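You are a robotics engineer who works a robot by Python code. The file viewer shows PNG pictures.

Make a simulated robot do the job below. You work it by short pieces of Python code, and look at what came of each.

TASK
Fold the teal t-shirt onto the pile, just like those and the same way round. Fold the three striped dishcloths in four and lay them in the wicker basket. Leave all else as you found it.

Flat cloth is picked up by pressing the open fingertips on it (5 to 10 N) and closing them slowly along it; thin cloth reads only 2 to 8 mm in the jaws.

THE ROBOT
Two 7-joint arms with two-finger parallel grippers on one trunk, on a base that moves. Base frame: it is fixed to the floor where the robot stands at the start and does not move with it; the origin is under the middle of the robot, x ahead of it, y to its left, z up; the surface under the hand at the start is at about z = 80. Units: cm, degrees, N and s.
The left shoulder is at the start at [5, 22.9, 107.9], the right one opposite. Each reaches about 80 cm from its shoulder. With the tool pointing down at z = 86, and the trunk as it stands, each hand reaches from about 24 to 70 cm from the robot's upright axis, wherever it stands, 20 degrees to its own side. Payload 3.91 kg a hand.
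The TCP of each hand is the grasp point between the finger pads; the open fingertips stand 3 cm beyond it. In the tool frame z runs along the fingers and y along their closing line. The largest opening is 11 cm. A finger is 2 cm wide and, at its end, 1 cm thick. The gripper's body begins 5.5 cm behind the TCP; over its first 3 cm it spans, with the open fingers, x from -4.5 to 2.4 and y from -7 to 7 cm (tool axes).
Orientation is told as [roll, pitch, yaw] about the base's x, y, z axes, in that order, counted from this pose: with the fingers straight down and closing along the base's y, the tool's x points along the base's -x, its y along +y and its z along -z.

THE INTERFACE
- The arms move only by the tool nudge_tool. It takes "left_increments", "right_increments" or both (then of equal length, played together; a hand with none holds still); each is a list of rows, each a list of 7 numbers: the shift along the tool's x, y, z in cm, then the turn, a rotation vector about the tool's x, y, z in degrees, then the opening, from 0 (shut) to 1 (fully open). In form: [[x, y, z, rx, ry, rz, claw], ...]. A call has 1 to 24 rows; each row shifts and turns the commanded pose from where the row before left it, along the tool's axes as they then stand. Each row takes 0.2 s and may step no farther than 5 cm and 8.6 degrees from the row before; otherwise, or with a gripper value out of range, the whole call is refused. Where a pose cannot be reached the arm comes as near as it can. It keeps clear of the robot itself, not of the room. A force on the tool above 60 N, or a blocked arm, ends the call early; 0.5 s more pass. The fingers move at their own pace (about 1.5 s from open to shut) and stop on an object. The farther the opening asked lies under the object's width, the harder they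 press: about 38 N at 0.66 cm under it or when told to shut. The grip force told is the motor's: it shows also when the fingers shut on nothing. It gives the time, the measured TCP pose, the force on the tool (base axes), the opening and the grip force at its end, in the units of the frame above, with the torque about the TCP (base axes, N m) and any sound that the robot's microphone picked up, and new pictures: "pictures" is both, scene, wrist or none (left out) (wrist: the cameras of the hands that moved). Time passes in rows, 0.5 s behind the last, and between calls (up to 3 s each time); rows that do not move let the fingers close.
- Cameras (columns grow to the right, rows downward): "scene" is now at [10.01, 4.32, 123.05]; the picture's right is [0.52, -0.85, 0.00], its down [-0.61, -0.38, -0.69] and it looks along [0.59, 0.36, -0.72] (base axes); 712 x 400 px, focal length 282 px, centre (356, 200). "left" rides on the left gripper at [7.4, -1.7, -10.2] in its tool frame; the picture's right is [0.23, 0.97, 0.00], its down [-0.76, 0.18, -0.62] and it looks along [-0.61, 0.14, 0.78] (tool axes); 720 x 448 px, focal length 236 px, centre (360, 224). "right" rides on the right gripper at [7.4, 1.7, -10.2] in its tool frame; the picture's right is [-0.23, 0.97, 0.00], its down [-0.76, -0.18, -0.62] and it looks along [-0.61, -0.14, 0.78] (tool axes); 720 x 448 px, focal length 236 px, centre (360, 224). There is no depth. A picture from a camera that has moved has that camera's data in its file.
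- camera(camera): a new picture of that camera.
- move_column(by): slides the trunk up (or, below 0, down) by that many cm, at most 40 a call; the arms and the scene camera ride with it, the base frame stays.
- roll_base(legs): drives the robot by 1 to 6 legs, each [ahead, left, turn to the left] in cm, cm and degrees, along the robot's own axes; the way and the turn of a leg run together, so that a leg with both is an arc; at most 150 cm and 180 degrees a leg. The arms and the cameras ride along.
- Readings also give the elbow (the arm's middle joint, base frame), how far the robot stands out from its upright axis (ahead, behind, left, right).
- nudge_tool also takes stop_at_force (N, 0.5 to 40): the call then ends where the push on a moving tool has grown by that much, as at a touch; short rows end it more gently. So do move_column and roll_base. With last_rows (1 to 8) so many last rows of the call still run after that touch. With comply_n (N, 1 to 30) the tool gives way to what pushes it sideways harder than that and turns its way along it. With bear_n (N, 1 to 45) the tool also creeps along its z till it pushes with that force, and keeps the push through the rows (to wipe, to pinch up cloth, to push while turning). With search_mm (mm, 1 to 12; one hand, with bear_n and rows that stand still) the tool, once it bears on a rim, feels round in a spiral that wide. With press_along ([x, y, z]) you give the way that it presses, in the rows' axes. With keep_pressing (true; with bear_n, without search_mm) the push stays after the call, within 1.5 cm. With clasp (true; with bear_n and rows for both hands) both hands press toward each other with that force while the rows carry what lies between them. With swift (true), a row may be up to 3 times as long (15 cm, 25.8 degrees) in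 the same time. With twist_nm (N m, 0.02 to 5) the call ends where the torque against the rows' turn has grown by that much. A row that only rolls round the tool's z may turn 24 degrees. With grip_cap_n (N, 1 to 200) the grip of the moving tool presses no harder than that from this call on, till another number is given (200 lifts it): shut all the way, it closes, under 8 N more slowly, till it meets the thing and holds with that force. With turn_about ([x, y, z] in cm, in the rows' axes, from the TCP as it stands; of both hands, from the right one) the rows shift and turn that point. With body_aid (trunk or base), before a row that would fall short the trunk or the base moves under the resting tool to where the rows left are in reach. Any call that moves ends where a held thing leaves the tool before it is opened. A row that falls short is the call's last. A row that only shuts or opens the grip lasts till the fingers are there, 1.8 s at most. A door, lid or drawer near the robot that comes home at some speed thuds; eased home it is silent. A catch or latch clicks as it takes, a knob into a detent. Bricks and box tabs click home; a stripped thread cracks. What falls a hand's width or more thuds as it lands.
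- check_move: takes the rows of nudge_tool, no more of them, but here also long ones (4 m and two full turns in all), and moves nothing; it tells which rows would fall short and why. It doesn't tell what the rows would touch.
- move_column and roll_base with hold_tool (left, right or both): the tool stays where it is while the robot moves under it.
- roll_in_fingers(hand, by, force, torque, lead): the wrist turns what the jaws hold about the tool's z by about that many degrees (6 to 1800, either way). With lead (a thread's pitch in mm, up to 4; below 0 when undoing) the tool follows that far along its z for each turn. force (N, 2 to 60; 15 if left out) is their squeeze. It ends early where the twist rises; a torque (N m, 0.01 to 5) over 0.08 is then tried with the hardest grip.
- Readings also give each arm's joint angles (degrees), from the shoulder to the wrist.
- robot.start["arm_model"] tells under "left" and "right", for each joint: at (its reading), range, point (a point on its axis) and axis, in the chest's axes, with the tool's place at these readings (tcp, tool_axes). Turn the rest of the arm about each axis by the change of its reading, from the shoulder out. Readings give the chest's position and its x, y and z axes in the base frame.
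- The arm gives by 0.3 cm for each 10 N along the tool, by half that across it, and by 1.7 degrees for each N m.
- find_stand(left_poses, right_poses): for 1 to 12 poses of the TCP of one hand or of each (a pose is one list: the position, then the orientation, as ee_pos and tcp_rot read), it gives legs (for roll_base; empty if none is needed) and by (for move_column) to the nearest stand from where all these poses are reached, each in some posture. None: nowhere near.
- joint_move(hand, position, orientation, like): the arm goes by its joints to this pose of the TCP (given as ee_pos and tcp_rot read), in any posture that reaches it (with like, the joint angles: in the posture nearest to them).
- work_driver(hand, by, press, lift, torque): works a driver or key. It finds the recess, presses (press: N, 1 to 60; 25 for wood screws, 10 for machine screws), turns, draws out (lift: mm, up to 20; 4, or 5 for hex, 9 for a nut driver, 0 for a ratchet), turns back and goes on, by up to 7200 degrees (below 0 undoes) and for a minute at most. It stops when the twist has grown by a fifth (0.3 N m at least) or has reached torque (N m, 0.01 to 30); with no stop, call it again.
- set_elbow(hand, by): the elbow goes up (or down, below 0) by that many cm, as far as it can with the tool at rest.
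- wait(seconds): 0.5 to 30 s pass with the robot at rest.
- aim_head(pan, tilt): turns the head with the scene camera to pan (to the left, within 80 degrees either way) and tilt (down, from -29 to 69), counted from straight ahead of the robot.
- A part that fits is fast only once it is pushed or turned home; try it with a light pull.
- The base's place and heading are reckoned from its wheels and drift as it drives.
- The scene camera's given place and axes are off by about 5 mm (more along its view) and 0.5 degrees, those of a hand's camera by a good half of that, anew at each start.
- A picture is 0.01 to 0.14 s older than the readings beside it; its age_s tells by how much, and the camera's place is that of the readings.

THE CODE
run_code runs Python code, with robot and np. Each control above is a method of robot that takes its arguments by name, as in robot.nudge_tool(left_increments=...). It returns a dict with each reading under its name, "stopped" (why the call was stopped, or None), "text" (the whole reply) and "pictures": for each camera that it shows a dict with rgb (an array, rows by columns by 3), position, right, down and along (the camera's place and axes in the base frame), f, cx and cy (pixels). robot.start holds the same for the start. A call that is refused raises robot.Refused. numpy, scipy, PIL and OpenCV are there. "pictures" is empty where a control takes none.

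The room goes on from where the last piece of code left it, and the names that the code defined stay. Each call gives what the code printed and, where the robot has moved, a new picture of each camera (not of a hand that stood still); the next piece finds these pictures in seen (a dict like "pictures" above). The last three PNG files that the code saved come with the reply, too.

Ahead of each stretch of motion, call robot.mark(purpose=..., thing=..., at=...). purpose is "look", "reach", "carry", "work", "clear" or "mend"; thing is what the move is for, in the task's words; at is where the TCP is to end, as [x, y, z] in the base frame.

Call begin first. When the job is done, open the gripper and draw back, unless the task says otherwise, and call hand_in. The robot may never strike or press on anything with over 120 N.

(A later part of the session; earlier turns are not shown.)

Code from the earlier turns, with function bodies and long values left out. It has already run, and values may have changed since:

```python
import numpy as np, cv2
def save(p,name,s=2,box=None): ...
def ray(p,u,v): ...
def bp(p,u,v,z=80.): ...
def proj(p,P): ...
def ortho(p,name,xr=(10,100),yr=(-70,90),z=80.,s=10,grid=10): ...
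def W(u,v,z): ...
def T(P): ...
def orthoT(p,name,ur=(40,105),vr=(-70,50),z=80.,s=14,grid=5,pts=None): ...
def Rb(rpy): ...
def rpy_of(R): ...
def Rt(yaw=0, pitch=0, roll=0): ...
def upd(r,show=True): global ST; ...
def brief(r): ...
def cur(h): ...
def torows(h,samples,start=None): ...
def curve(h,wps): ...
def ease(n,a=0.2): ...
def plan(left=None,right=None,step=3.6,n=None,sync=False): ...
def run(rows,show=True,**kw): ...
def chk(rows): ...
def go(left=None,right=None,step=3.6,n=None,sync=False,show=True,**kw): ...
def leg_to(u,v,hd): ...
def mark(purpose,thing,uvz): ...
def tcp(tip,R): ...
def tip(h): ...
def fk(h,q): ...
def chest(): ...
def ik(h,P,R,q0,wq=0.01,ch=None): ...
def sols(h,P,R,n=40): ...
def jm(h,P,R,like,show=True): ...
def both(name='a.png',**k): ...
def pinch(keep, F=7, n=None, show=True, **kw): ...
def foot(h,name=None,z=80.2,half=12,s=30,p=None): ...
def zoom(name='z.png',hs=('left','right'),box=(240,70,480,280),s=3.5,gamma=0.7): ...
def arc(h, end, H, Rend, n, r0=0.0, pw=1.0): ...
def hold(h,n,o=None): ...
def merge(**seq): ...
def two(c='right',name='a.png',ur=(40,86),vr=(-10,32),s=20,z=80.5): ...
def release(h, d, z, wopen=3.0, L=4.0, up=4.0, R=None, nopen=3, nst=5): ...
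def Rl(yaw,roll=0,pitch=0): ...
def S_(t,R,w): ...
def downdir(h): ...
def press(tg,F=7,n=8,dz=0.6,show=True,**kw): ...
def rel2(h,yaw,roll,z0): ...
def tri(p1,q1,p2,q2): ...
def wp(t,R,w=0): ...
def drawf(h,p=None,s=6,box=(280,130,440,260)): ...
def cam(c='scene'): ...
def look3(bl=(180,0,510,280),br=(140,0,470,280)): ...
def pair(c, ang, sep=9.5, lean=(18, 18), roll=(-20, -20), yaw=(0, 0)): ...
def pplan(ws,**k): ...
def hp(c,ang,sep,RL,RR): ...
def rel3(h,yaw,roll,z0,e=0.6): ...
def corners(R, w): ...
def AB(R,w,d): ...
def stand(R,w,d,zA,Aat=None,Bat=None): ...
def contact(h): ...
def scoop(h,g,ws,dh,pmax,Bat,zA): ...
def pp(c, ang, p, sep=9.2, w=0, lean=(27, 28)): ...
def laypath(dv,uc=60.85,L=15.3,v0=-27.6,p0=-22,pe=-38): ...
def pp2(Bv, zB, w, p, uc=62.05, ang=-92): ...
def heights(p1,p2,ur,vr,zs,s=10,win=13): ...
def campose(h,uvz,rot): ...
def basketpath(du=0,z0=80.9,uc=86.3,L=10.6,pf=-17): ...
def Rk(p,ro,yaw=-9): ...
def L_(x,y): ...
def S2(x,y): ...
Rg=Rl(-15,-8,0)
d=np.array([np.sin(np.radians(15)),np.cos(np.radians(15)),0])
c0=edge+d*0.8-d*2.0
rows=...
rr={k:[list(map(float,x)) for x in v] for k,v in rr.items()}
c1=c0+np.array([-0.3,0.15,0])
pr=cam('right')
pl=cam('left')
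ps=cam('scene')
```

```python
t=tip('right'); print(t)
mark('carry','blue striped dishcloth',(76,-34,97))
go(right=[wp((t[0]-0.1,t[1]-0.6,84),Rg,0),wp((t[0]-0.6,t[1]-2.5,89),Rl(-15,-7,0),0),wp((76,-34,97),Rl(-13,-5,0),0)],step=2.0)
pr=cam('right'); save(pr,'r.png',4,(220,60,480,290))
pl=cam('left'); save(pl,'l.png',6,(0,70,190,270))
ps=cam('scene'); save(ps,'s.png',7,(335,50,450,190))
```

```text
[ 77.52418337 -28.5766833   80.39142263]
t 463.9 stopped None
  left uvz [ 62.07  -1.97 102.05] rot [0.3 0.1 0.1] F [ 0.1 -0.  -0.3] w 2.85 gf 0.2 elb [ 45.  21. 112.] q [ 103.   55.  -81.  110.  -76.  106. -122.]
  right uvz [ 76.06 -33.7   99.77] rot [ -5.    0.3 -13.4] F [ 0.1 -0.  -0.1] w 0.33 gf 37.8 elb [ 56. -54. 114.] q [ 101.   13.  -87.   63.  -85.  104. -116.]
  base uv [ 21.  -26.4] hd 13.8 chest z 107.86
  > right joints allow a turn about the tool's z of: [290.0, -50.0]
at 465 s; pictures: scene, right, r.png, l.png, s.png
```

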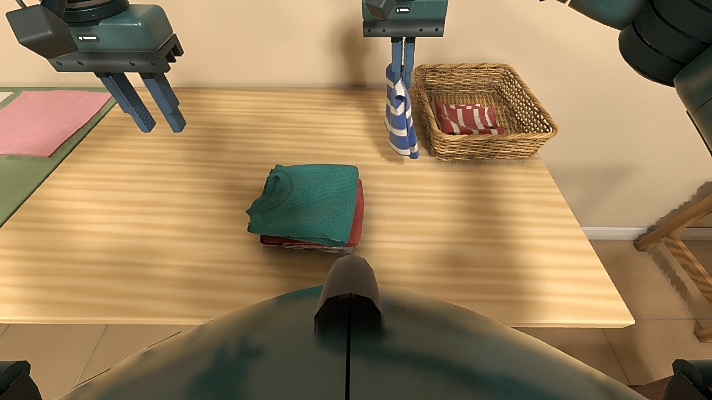

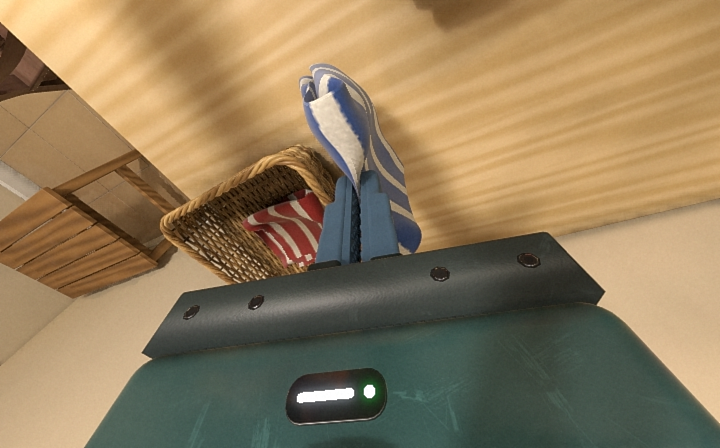

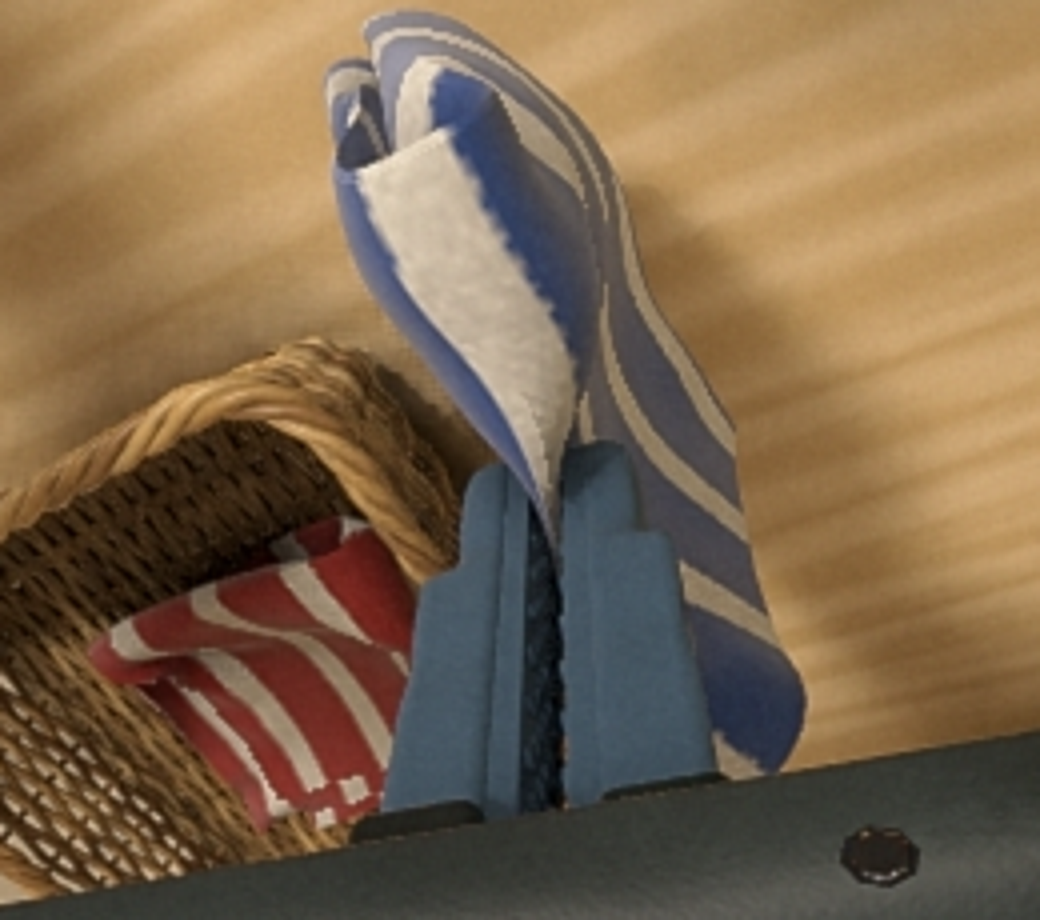

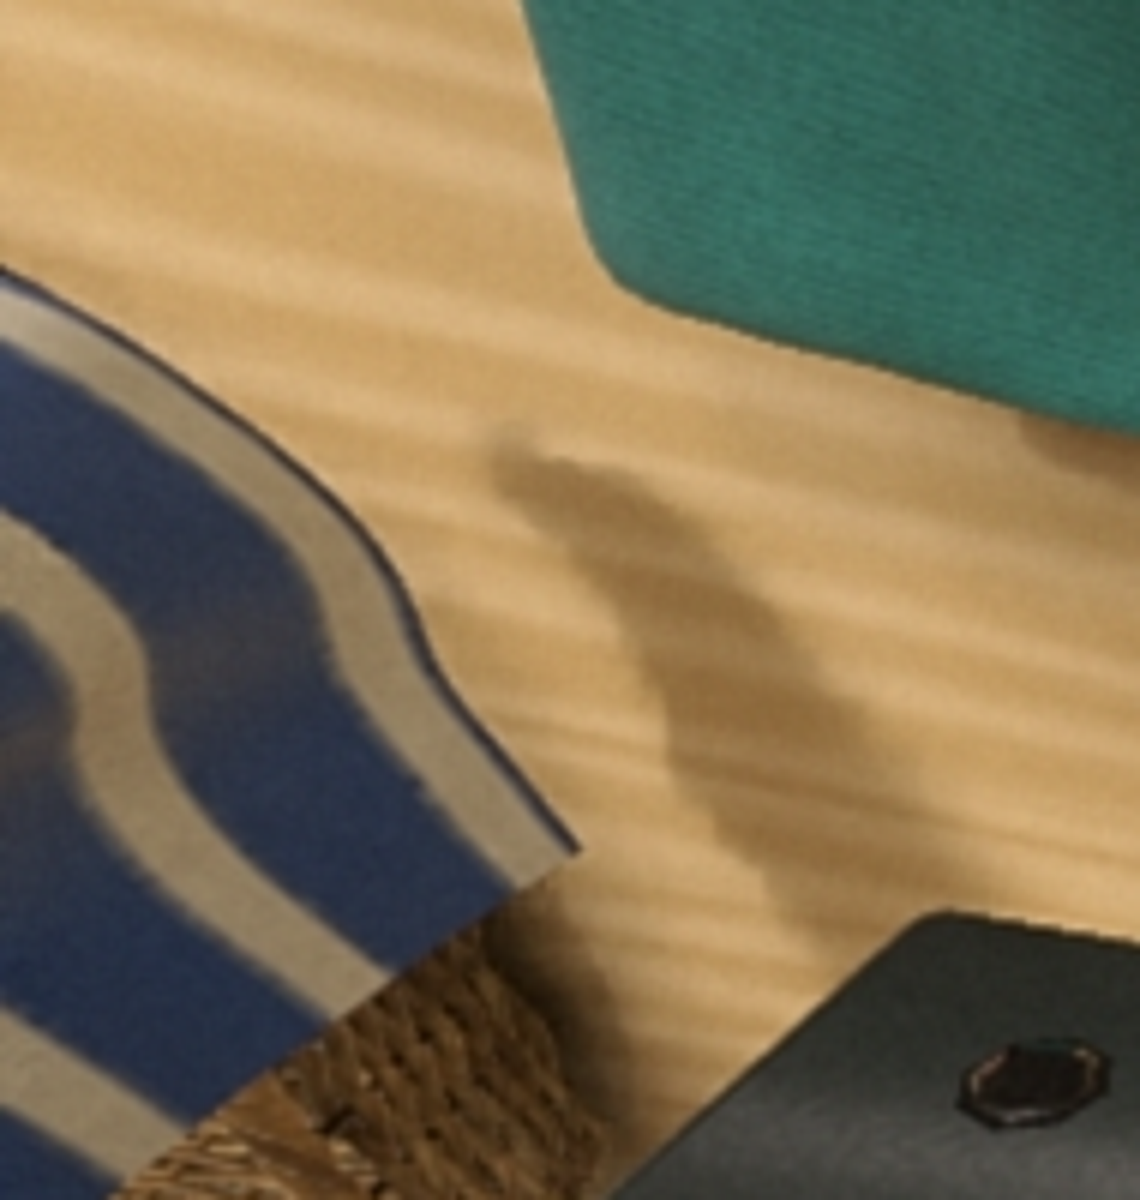

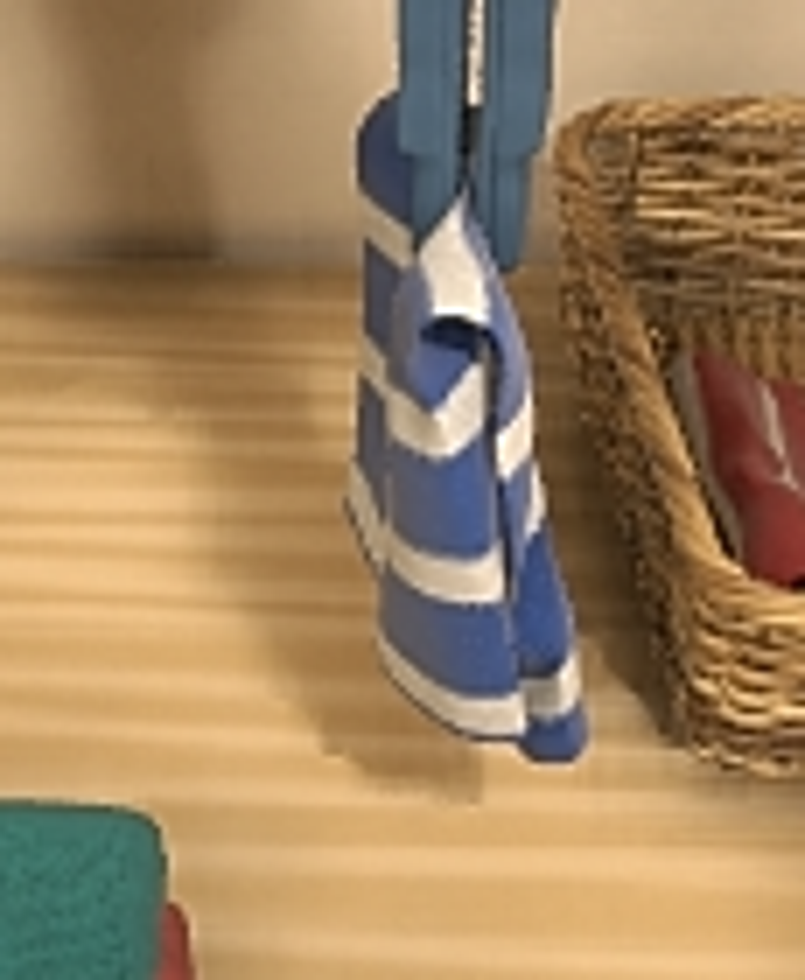

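```python
save(pl,'l.png',1.5)
save(pr,'r.png',8,(225,175,335,285))
save(ps,'s.png',10,(415,80,525,160))
```

```text
at 465 s; pictures: l.png, r.png, s.png
```

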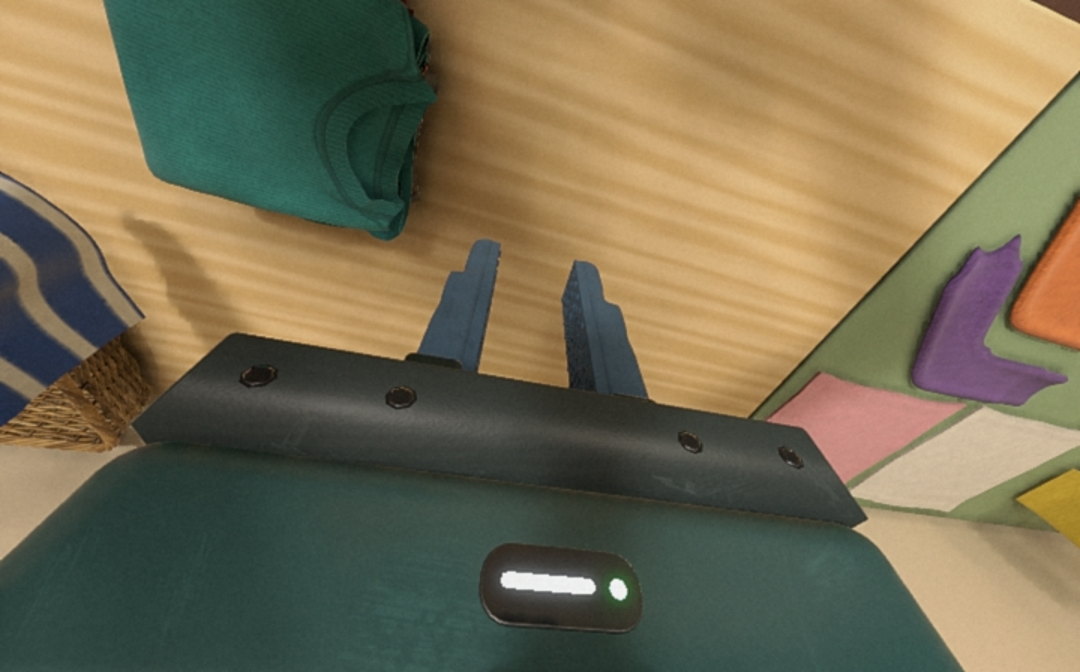

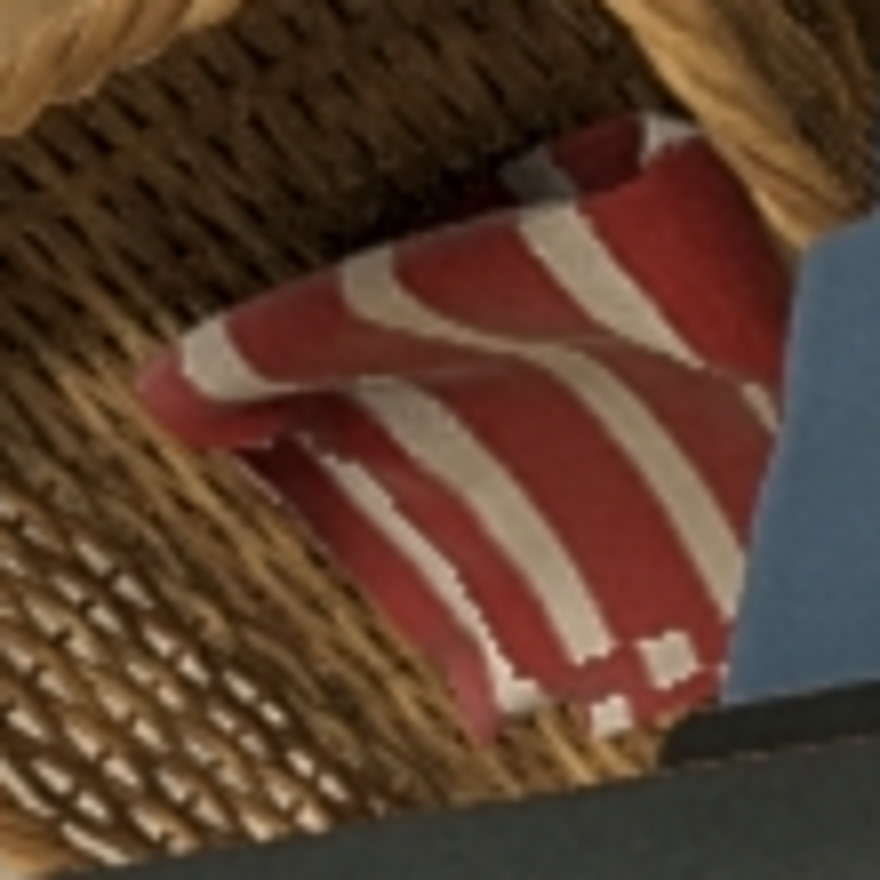

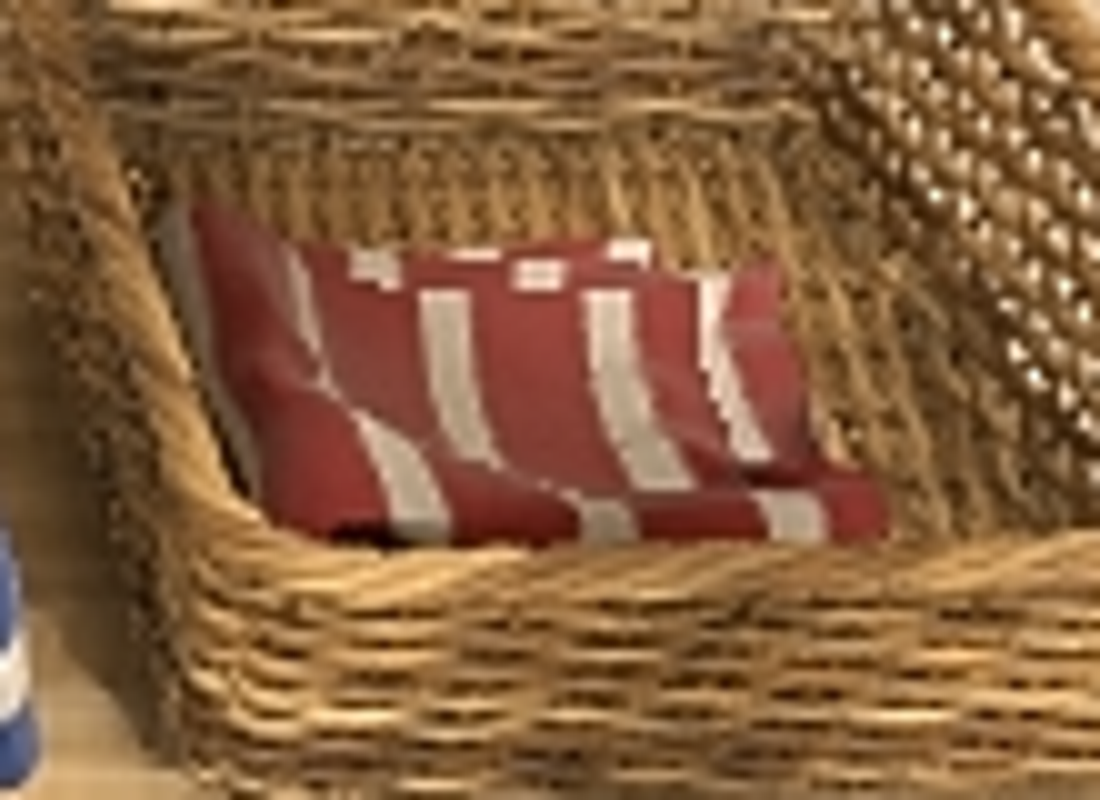

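```python
def R_(x,y): return (225+x/8,175+y/8)
def S3(x,y): return (415+x/10,80+y/10)
for nm,a,b in [('near right',S3(888,520),R_(140,390)),('stripe near',S3(795,500),R_(215,390)),('far mid',S3(610,290),R_(590,655)),('far right',S3(778,262),R_(480,742)),('ridge',S3(500,470),R_(545,355)),('near stripe1',S3(420,530),R_(545,212)),('ridge2',S3(345,405),R_(715,372))]:
    print(nm,tri(ps,a,pr,b))
print('blue far bottom corner',tri(ps,(335+347/7,50+505/7),pl,(580/6,70+850/6)))
```

```text
near right (array([ 80.8, -58.2,  83.4]), 0.14)
stripe near (array([ 81.2, -56.2,  83.8]), 0.37)
far mid (array([ 91.2, -55.4,  82.2]), 0.24)
far right (array([ 93. , -60.2,  81.7]), 0.25)
ridge (array([ 83.6, -50.7,  82.6]), 0.22)
near stripe1 (array([ 80.6, -48.1,  83.4]), 0.34)
ridge2 (array([ 84.7, -47.3,  83.6]), 0.24)
blue far bottom corner (array([ 80.2, -32.2,  87.1]), 0.98)
at 465 s; pictures: none, as the robot has not moved
```

```python
mark('carry','blue striped dishcloth',(87,-57.8,96))
rows=plan(right=[wp((77.5,-38,101.5),Rk(-4,-4,-12),0),wp((82,-49,103),Rk(-10,-3,-10),0),wp((85.5,-57,101.5),Rk(-15,-3),0),wp((87,-57.8,96.6),Rk(-16,-3),0)],step=2.6)
c=chk(rows); print(c['text'][:400])
if 'every row' in c['text']:
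    run(rows)
    pr=cam('right'); save(pr,'r.png',3,(160,40,560,290))
    ps=cam('scene'); save(ps,'s.png',6,(400,20,570,170))
```

```text
rows 15 | every row is in reach
every row is in reach
t 468.2 stopped None
  left uvz [ 62.08  -1.98 102.05] rot [0.3 0.1 0.1] F [ 0.3  0.1 -0.1] w 2.85 gf 0.0 elb [ 45.  21. 112.] q [ 103.   55.  -81.  110.  -76.  106. -122.]
  right uvz [ 86.3  -57.61  99.39] rot [ -0.3 -16.4  -9.2] F [ 0.7 -0.2  0.9] w 0.33 gf 37.9 elb [ 53. -65. 112.] q [  99.   34.  -87.   54.  -97.   86. -152.]
  base uv [ 21.  -26.4] hd 13.8 chest z 107.86
  > right joints allow a turn about the tool's z of: [320.0, -20.0]
at 469 s; pictures: scene, right, r.png, s.png
```

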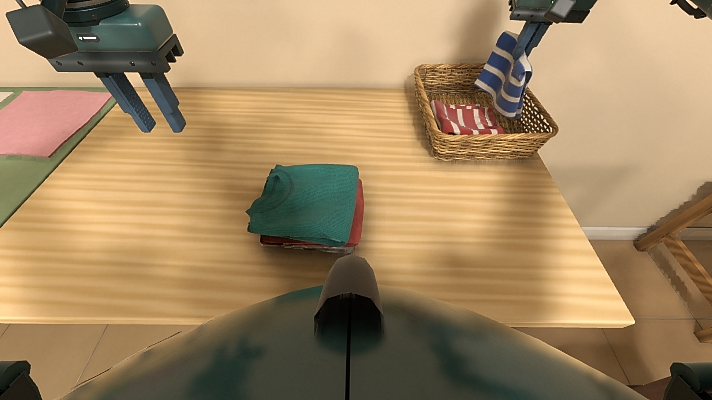

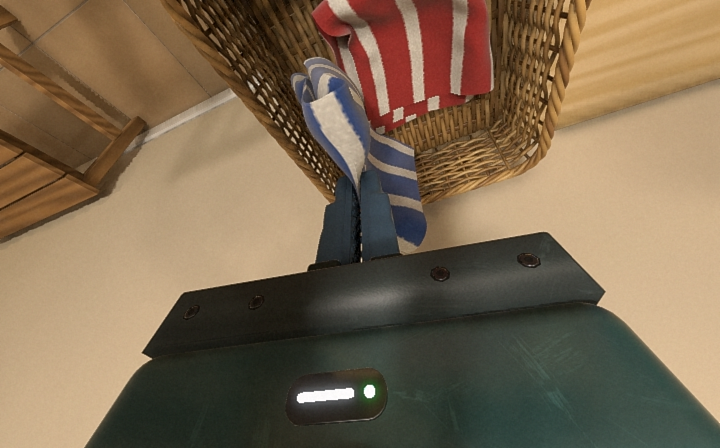

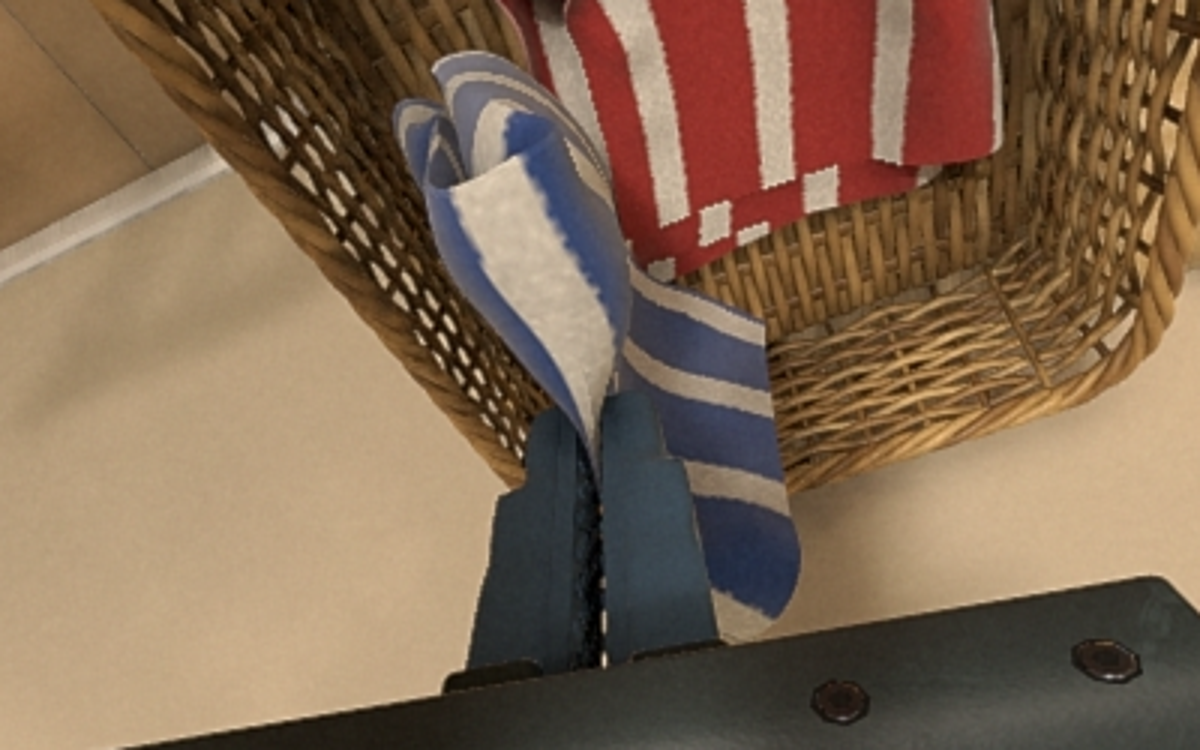

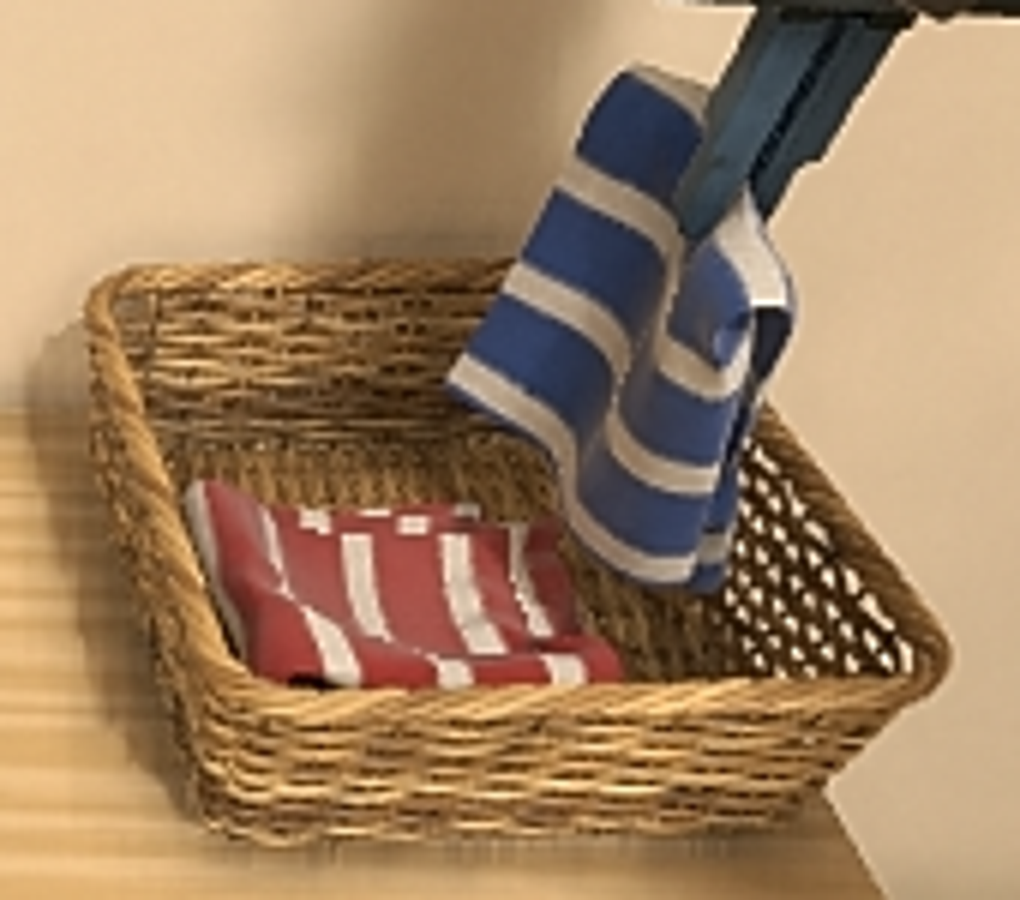

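```python
def S4(x,y): return (400+x/6,20+y/6)
def R4(x,y): return (160+x/3,40+y/3)
print('far hem',tri(ps,S4(446,392),pr,R4(766,320)))
print('near hem bottom pair',tri(ps,S4(688,588),pr,R4(436,62)))
print('near hem top pair',tri(ps,S4(715,590),pr,R4(400,102)))
print('near fold top',tri(ps,S4(770,303),pr,R4(487,173)))
print('far fold top',tri(ps,S4(635,66),pr,R4(770,635)))
print(tip('right'))
```

```text
far hem (array([ 93.2, -53.7,  87.1]), 0.09)
near hem bottom pair (array([ 82.8, -60.1,  85.6]), 0.04)
near hem top pair (array([ 83.4, -61.7,  85. ]), 0.12)
near fold top (array([ 81.2, -57.2,  96.7]), 0.15)
far fold top (array([ 92.4, -55.8,  99. ]), 0.18)
[ 87.13028442 -57.75919511  96.51209753]
at 469 s; pictures: none, as the robot has not moved
```

```python
rows=plan(right=[wp((86.4,-59,95.0),Rk(-14,-5,-34),0)],n=5)
c=chk(rows); print(c['text'][:400])
if 'every row' in c['text']:
    run(rows)
    pr=cam('right'); save(pr,'r.png',3,(160,0,560,290))
    ps=cam('scene'); save(ps,'s.png',6,(400,20,570,170))
```

```text
rows 5 | every row is in reach
every row is in reach
t 470.5 stopped None
  left uvz [ 62.07  -1.99 102.05] rot [0.3 0.1 0.1] F [ 0.5  0.4 -0.2] w 2.85 gf 0.1 elb [ 45.  21. 112.] q [ 103.   55.  -81.  110.  -76.  106. -122.]
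  right uvz [ 85.64 -58.81  97.9 ] rot [  4.2 -14.5 -35. ] F [0.7 0.  0.7] w 0.33 gf 38.1 elb [ 52. -65. 111.] q [  98.   35.  -87.   55.  -98.   87. -126.]
  base uv [ 21.  -26.4] hd 13.8 chest z 107.86
  > right joints allow a turn about the tool's z of: [300.0, -40.0]
at 471 s; pictures: scene, right, r.png, s.png
```

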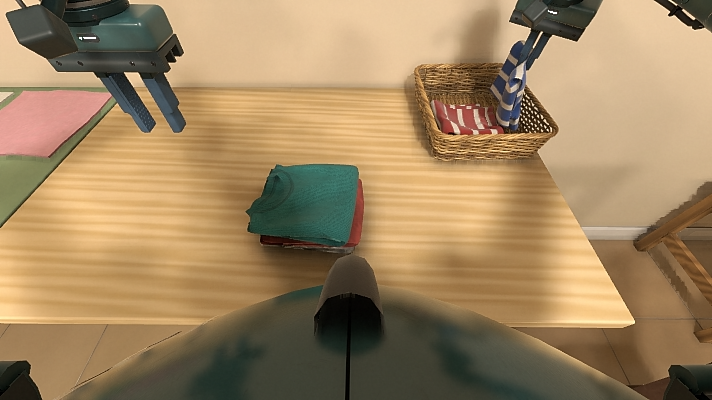

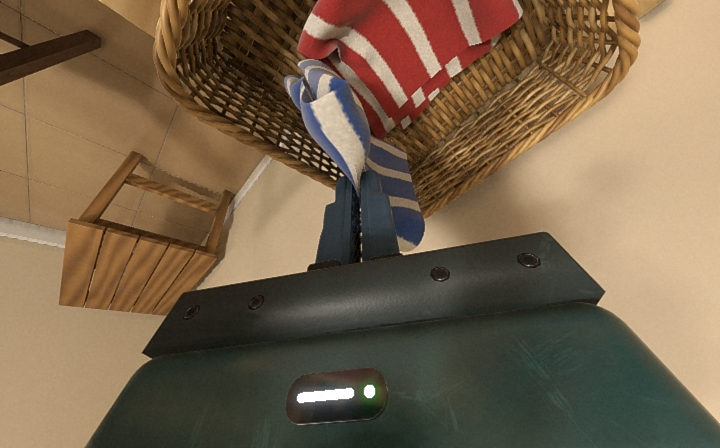

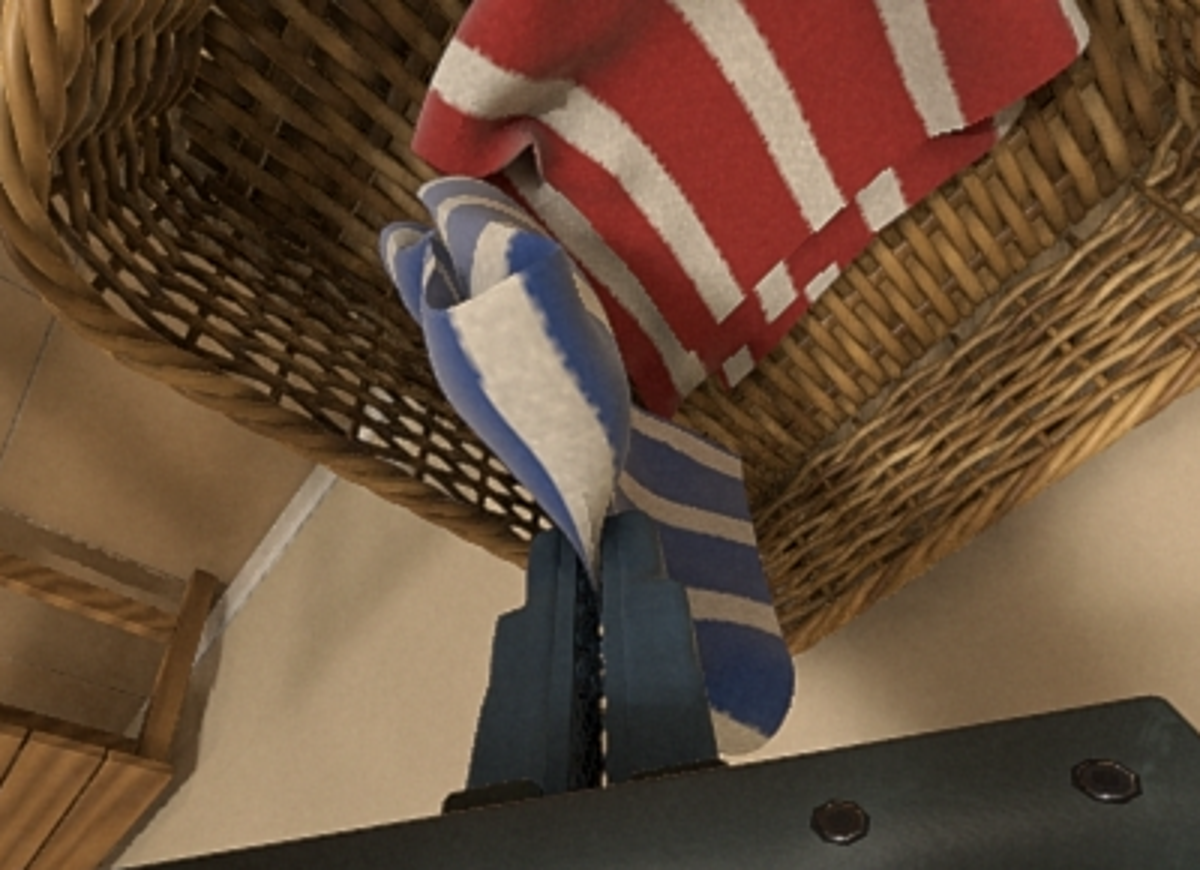

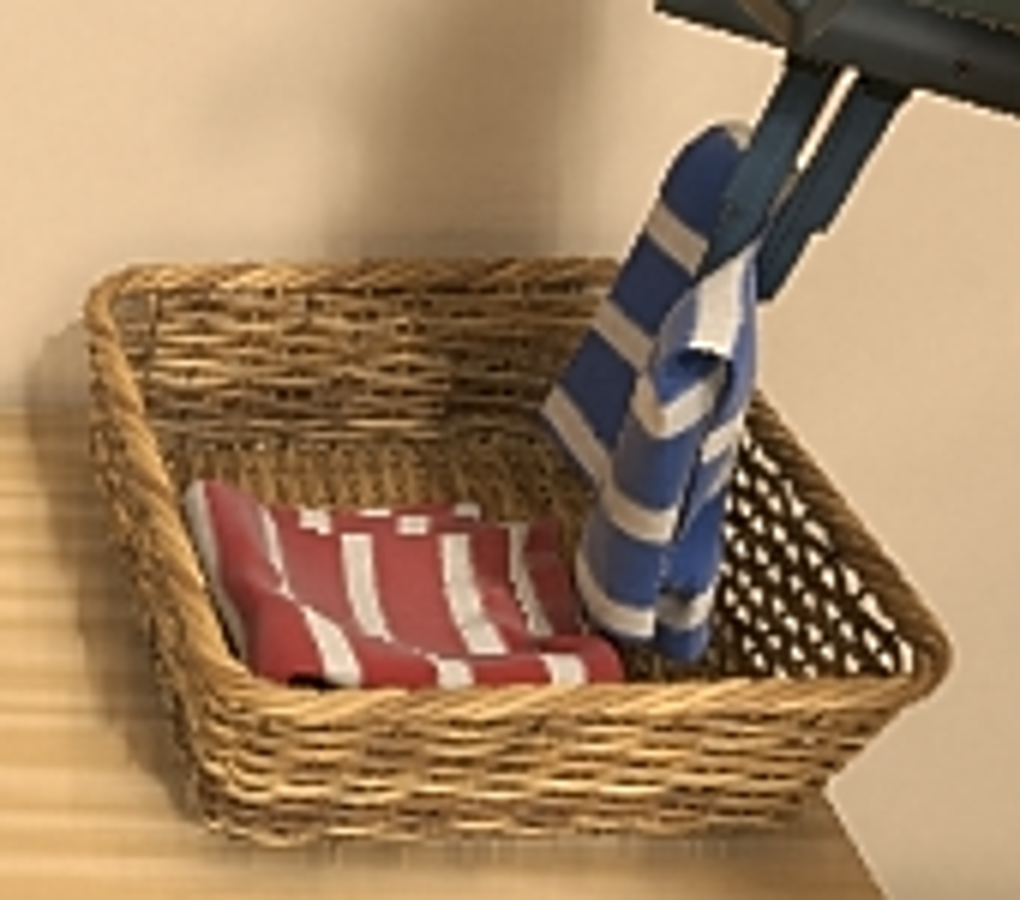

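```python
mark('carry','blue striped dishcloth',(86.8,-48.5,84.1))
P=[((86.4,-58.5,93.2),-14,-8,-33),((86.5,-57.2,91.6),-14.5,-11,-29),((86.6,-55.3,90.2),-15,-13,-24),((86.7,-53.2,88.6),-15.5,-13,-18),((86.8,-51.2,86.8),-16,-11,-13),((86.8,-49.4,85.1),-16,-8,-9),((86.8,-48.5,84.1),-16,-5,-7)]
rows=plan(right=[wp(p,Rk(a,b,y),0) for p,a,b,y in P],step=1.3)
c=chk(rows); print(c['text'][:400])
if 'every row' in c['text']:
    run(rows)
    pr=cam('right'); save(pr,'r.png',3,(120,0,520,290))
    ps=cam('scene'); save(ps,'s.png',6,(400,20,570,170))
```

```text
rows 18 | every row is in reach
every row is in reach
t 475.1 stopped None
  left uvz [ 62.08  -1.98 102.05] rot [0.3 0.1 0.1] F [ 0.5  0.4 -0.1] w 2.85 gf 0.0 elb [ 45.  21. 112.] q [ 103.   55.  -81.  110.  -76.  106. -122.]
  right uvz [ 85.97 -48.14  86.97] rot [ -3.  -16.5  -7.3] F [ 0.7 -0.6  0.8] w 0.33 gf 37.8 elb [ 55. -61. 107.] q [  88.   27.  -92.   61. -103.   76. -137.]
  base uv [ 21.  -26.4] hd 13.8 chest z 107.86
  > right joints allow a turn about the tool's z of: [310.0, -30.0]
at 475 s; pictures: scene, right, r.png, s.png
```

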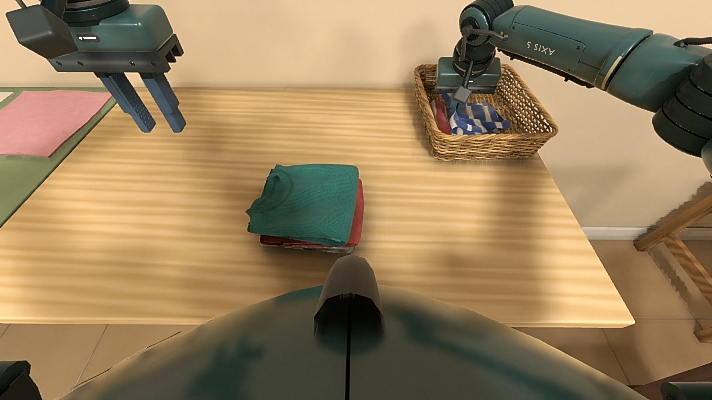

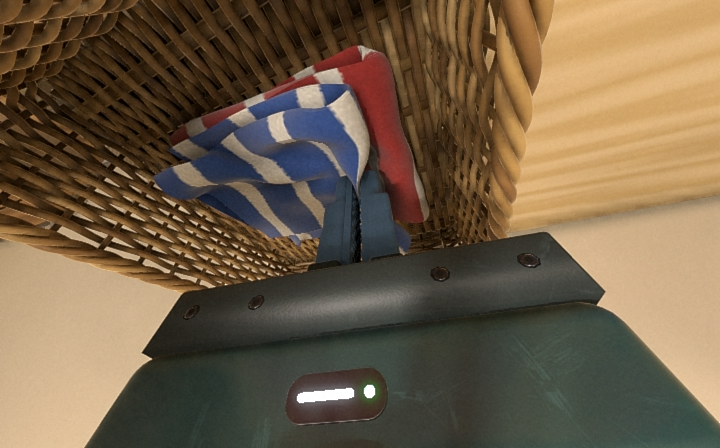

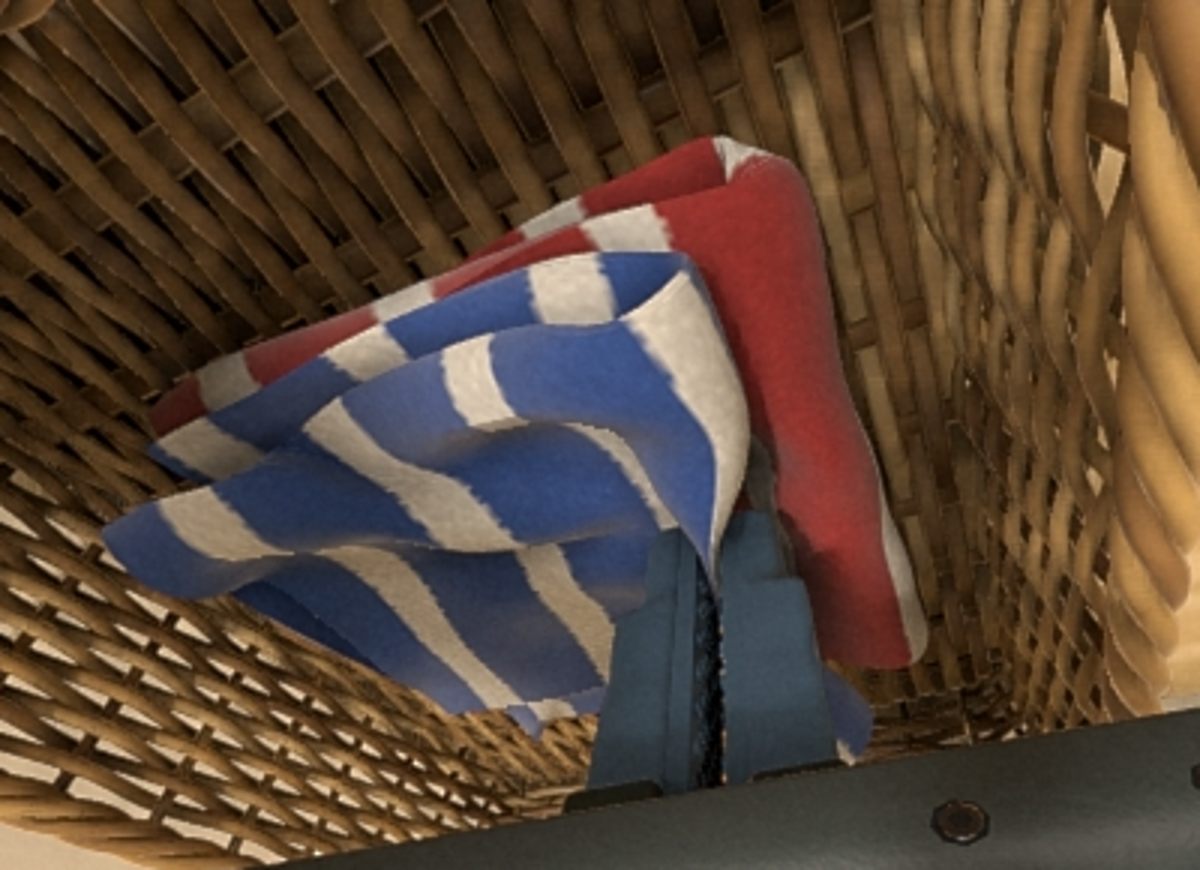

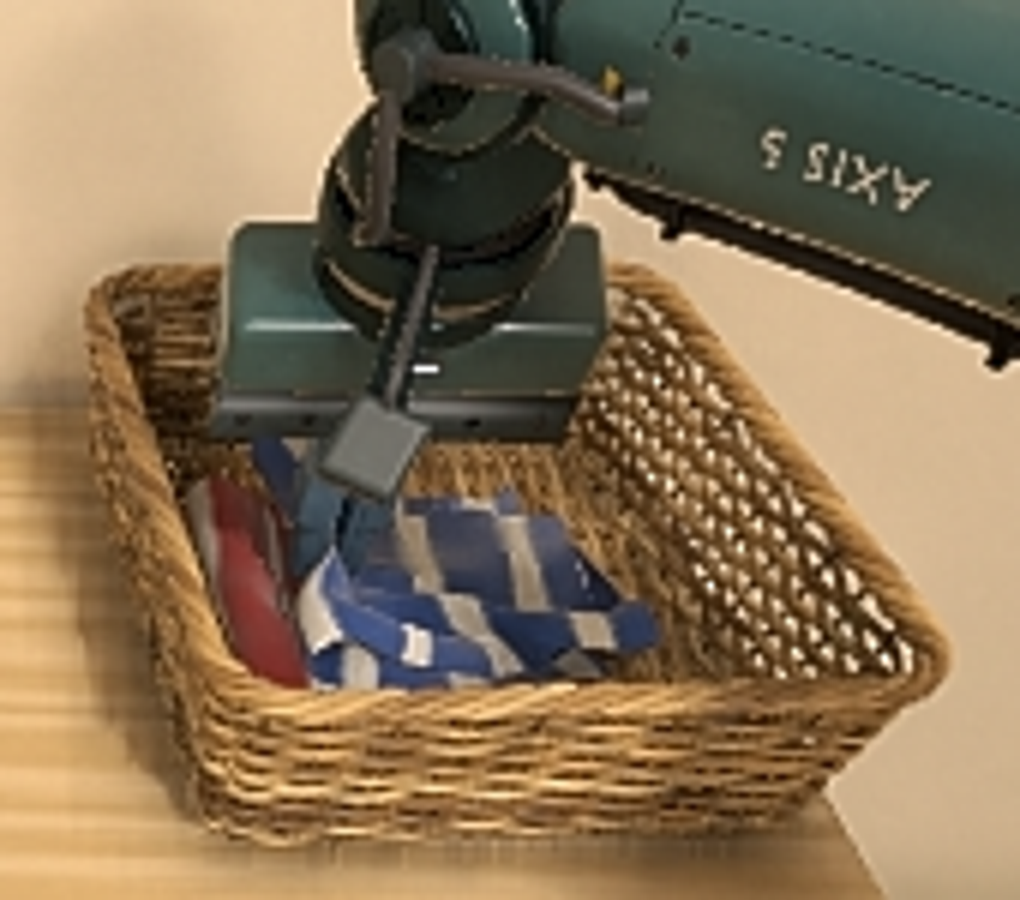

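```python
mark('clear','blue striped dishcloth',(84,-47.5,95))
Rr=Rk(-16,-4,-7); t=tip('right')
seq=[(0.3,84.2,1.3),(0.65,84.25,2),(1,84.3,2.6),(1.7,84.3,2.6),(2.4,84.3,2.6),(2.7,85.0,2.6),(2.3,87,2.6),(1.4,89.8,2.6)]
sm=[S_((86.8,-48.5+a,z),Rr,w) for a,z,w in seq]+[S_((85.8,-47.5,92.6),Rr,2.6),S_((84.5,-47.5,95),Rr,2.6)]
r=torows('right',sm)
c=chk({'right':r}); print(c['text'][:400])
if 'every row' in c['text']:
    run({'right':r})
    pr=cam('right'); save(pr,'r.png',3,(120,0,520,290))
    ps=cam('scene'); save(ps,'s.png',6,(400,20,570,170))
```

```text
rows 10 | every row is in reach
every row is in reach
t 477.5 stopped None
  left uvz [ 62.08  -2.   102.06] rot [0.3 0.1 0.1] F [ 0.4  0.5 -0.3] w 2.85 gf 0.2 elb [ 45.  21. 112.] q [ 103.   55.  -81.  110.  -76.  106. -122.]
  right uvz [ 83.75 -47.36  97.93] rot [ -2.1 -16.5  -7.3] F [ 1.  -0.6  0.8] w 2.55 gf 0.1 elb [ 54. -63. 112.] q [  98.   30.  -88.   67.  -99.   88. -135.]
  base uv [ 21.  -26.4] hd 13.8 chest z 107.85
  > right joints allow a turn about the tool's z of: [310.0, -30.0]
at 477 s; pictures: scene, right, r.png, s.png
```

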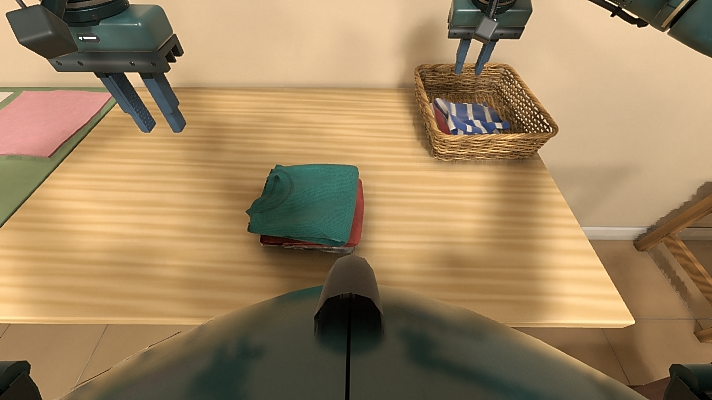

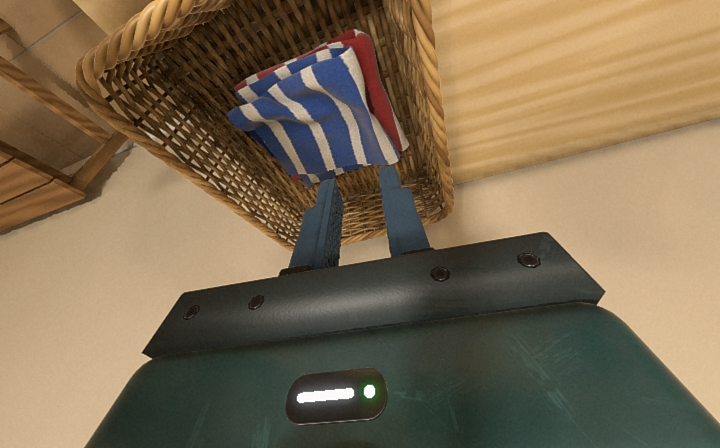

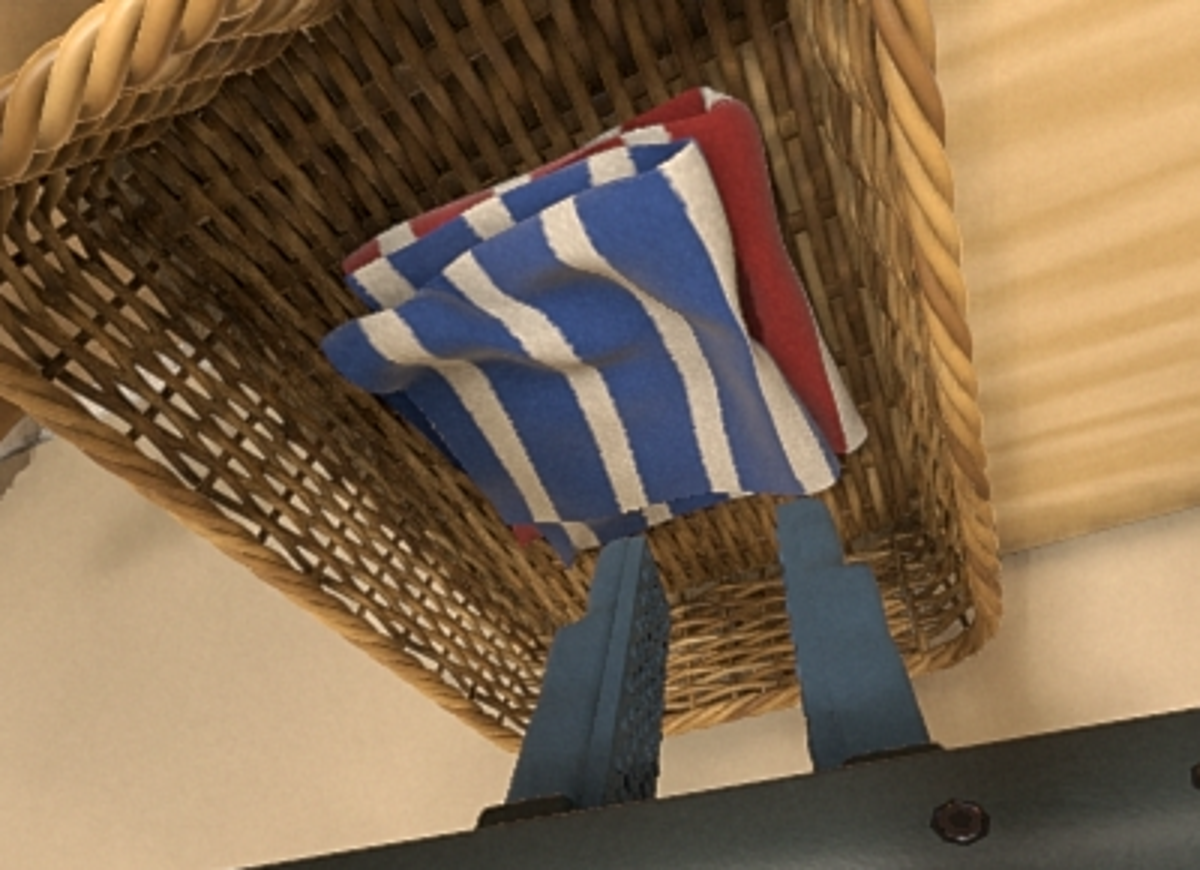

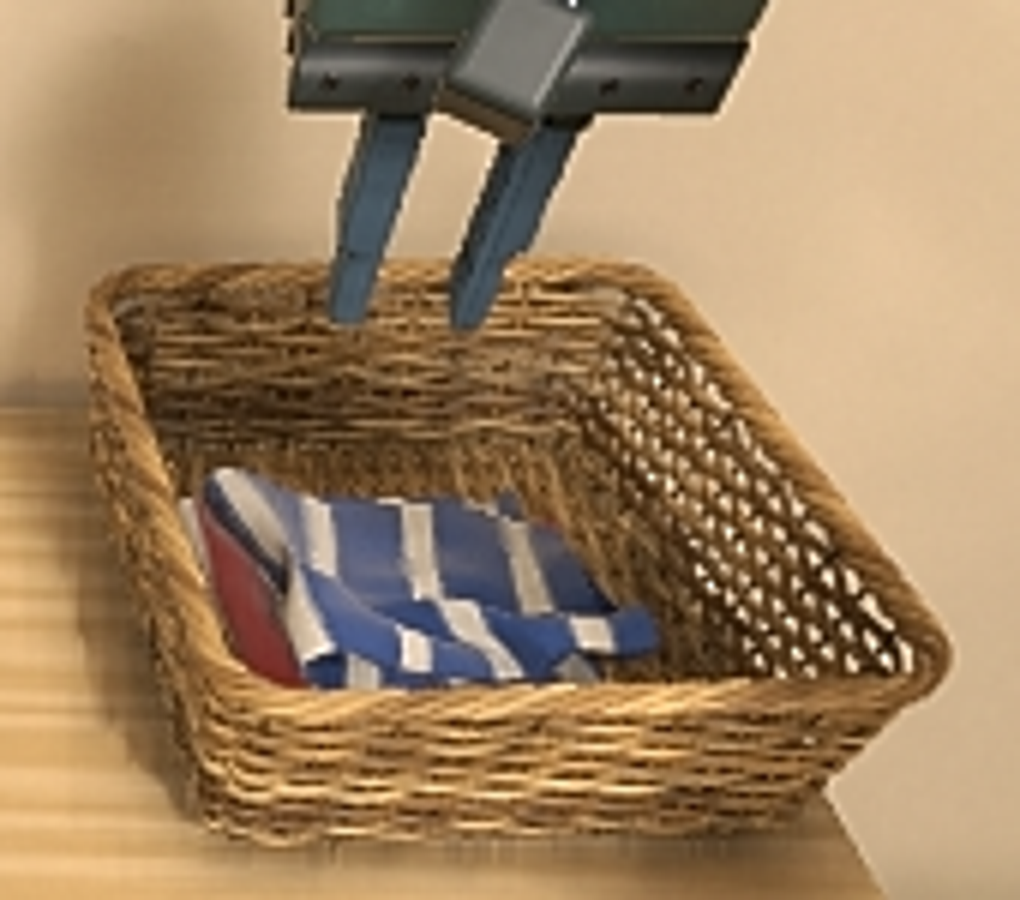

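```python
mark('clear','blue striped dishcloth',(60,-46,99))
go(right=[wp((74,-47.5,99),Rk(-9,-2,-4),2.6),wp((60,-46,99),Rl(0,0,0),3)],step=4)
mark('look','grey striped dishcloth',tuple(tip('left')))
r=robot.aim_head(pan=75,tilt=38); upd(r)
ps=cam('scene'); save(ps,'s.png',2)
```

```text
t 479.5 stopped None
  left uvz [ 62.07  -2.   102.07] rot [0.3 0.1 0.1] F [-0.1  0.4 -0.1] w 2.85 gf 0.0 elb [ 45.  21. 113.] q [ 103.   55.  -81.  110.  -76.  106. -122.]
  right uvz [ 59.95 -46.05 102.13] rot [-0.   0.3 -0.1] F [0.1 0.1 0.1] w 2.96 gf 0.1 elb [ 47. -72. 114.] q [ 104.   51.  -82.  114.  -73.  104. -114.]
  base uv [ 21.  -26.4] hd 13.8 chest z 107.93
  > right joints allow a turn about the tool's z of: [290.0, -60.0]
t 481.3 stopped None
  left uvz [ 62.07  -2.   102.06] rot [0.3 0.1 0.1] F [-0.   0.4 -0.3] w 2.85 gf 0.0 elb [ 45.  21. 113.] q [ 103.   55.  -81.  110.  -76.  106. -122.]
  right uvz [ 59.98 -46.04 102.12] rot [ 0.1  0.4 -0.1] F [ 0.1 -0.1 -0.1] w 2.96 gf 0.1 elb [ 47. -72. 114.] q [ 104.   51.  -82.  114.  -73.  104. -114.]
  base uv [ 21.  -26.4] hd 13.8 chest z 107.92
at 481 s; pictures: scene, right, s.png
```

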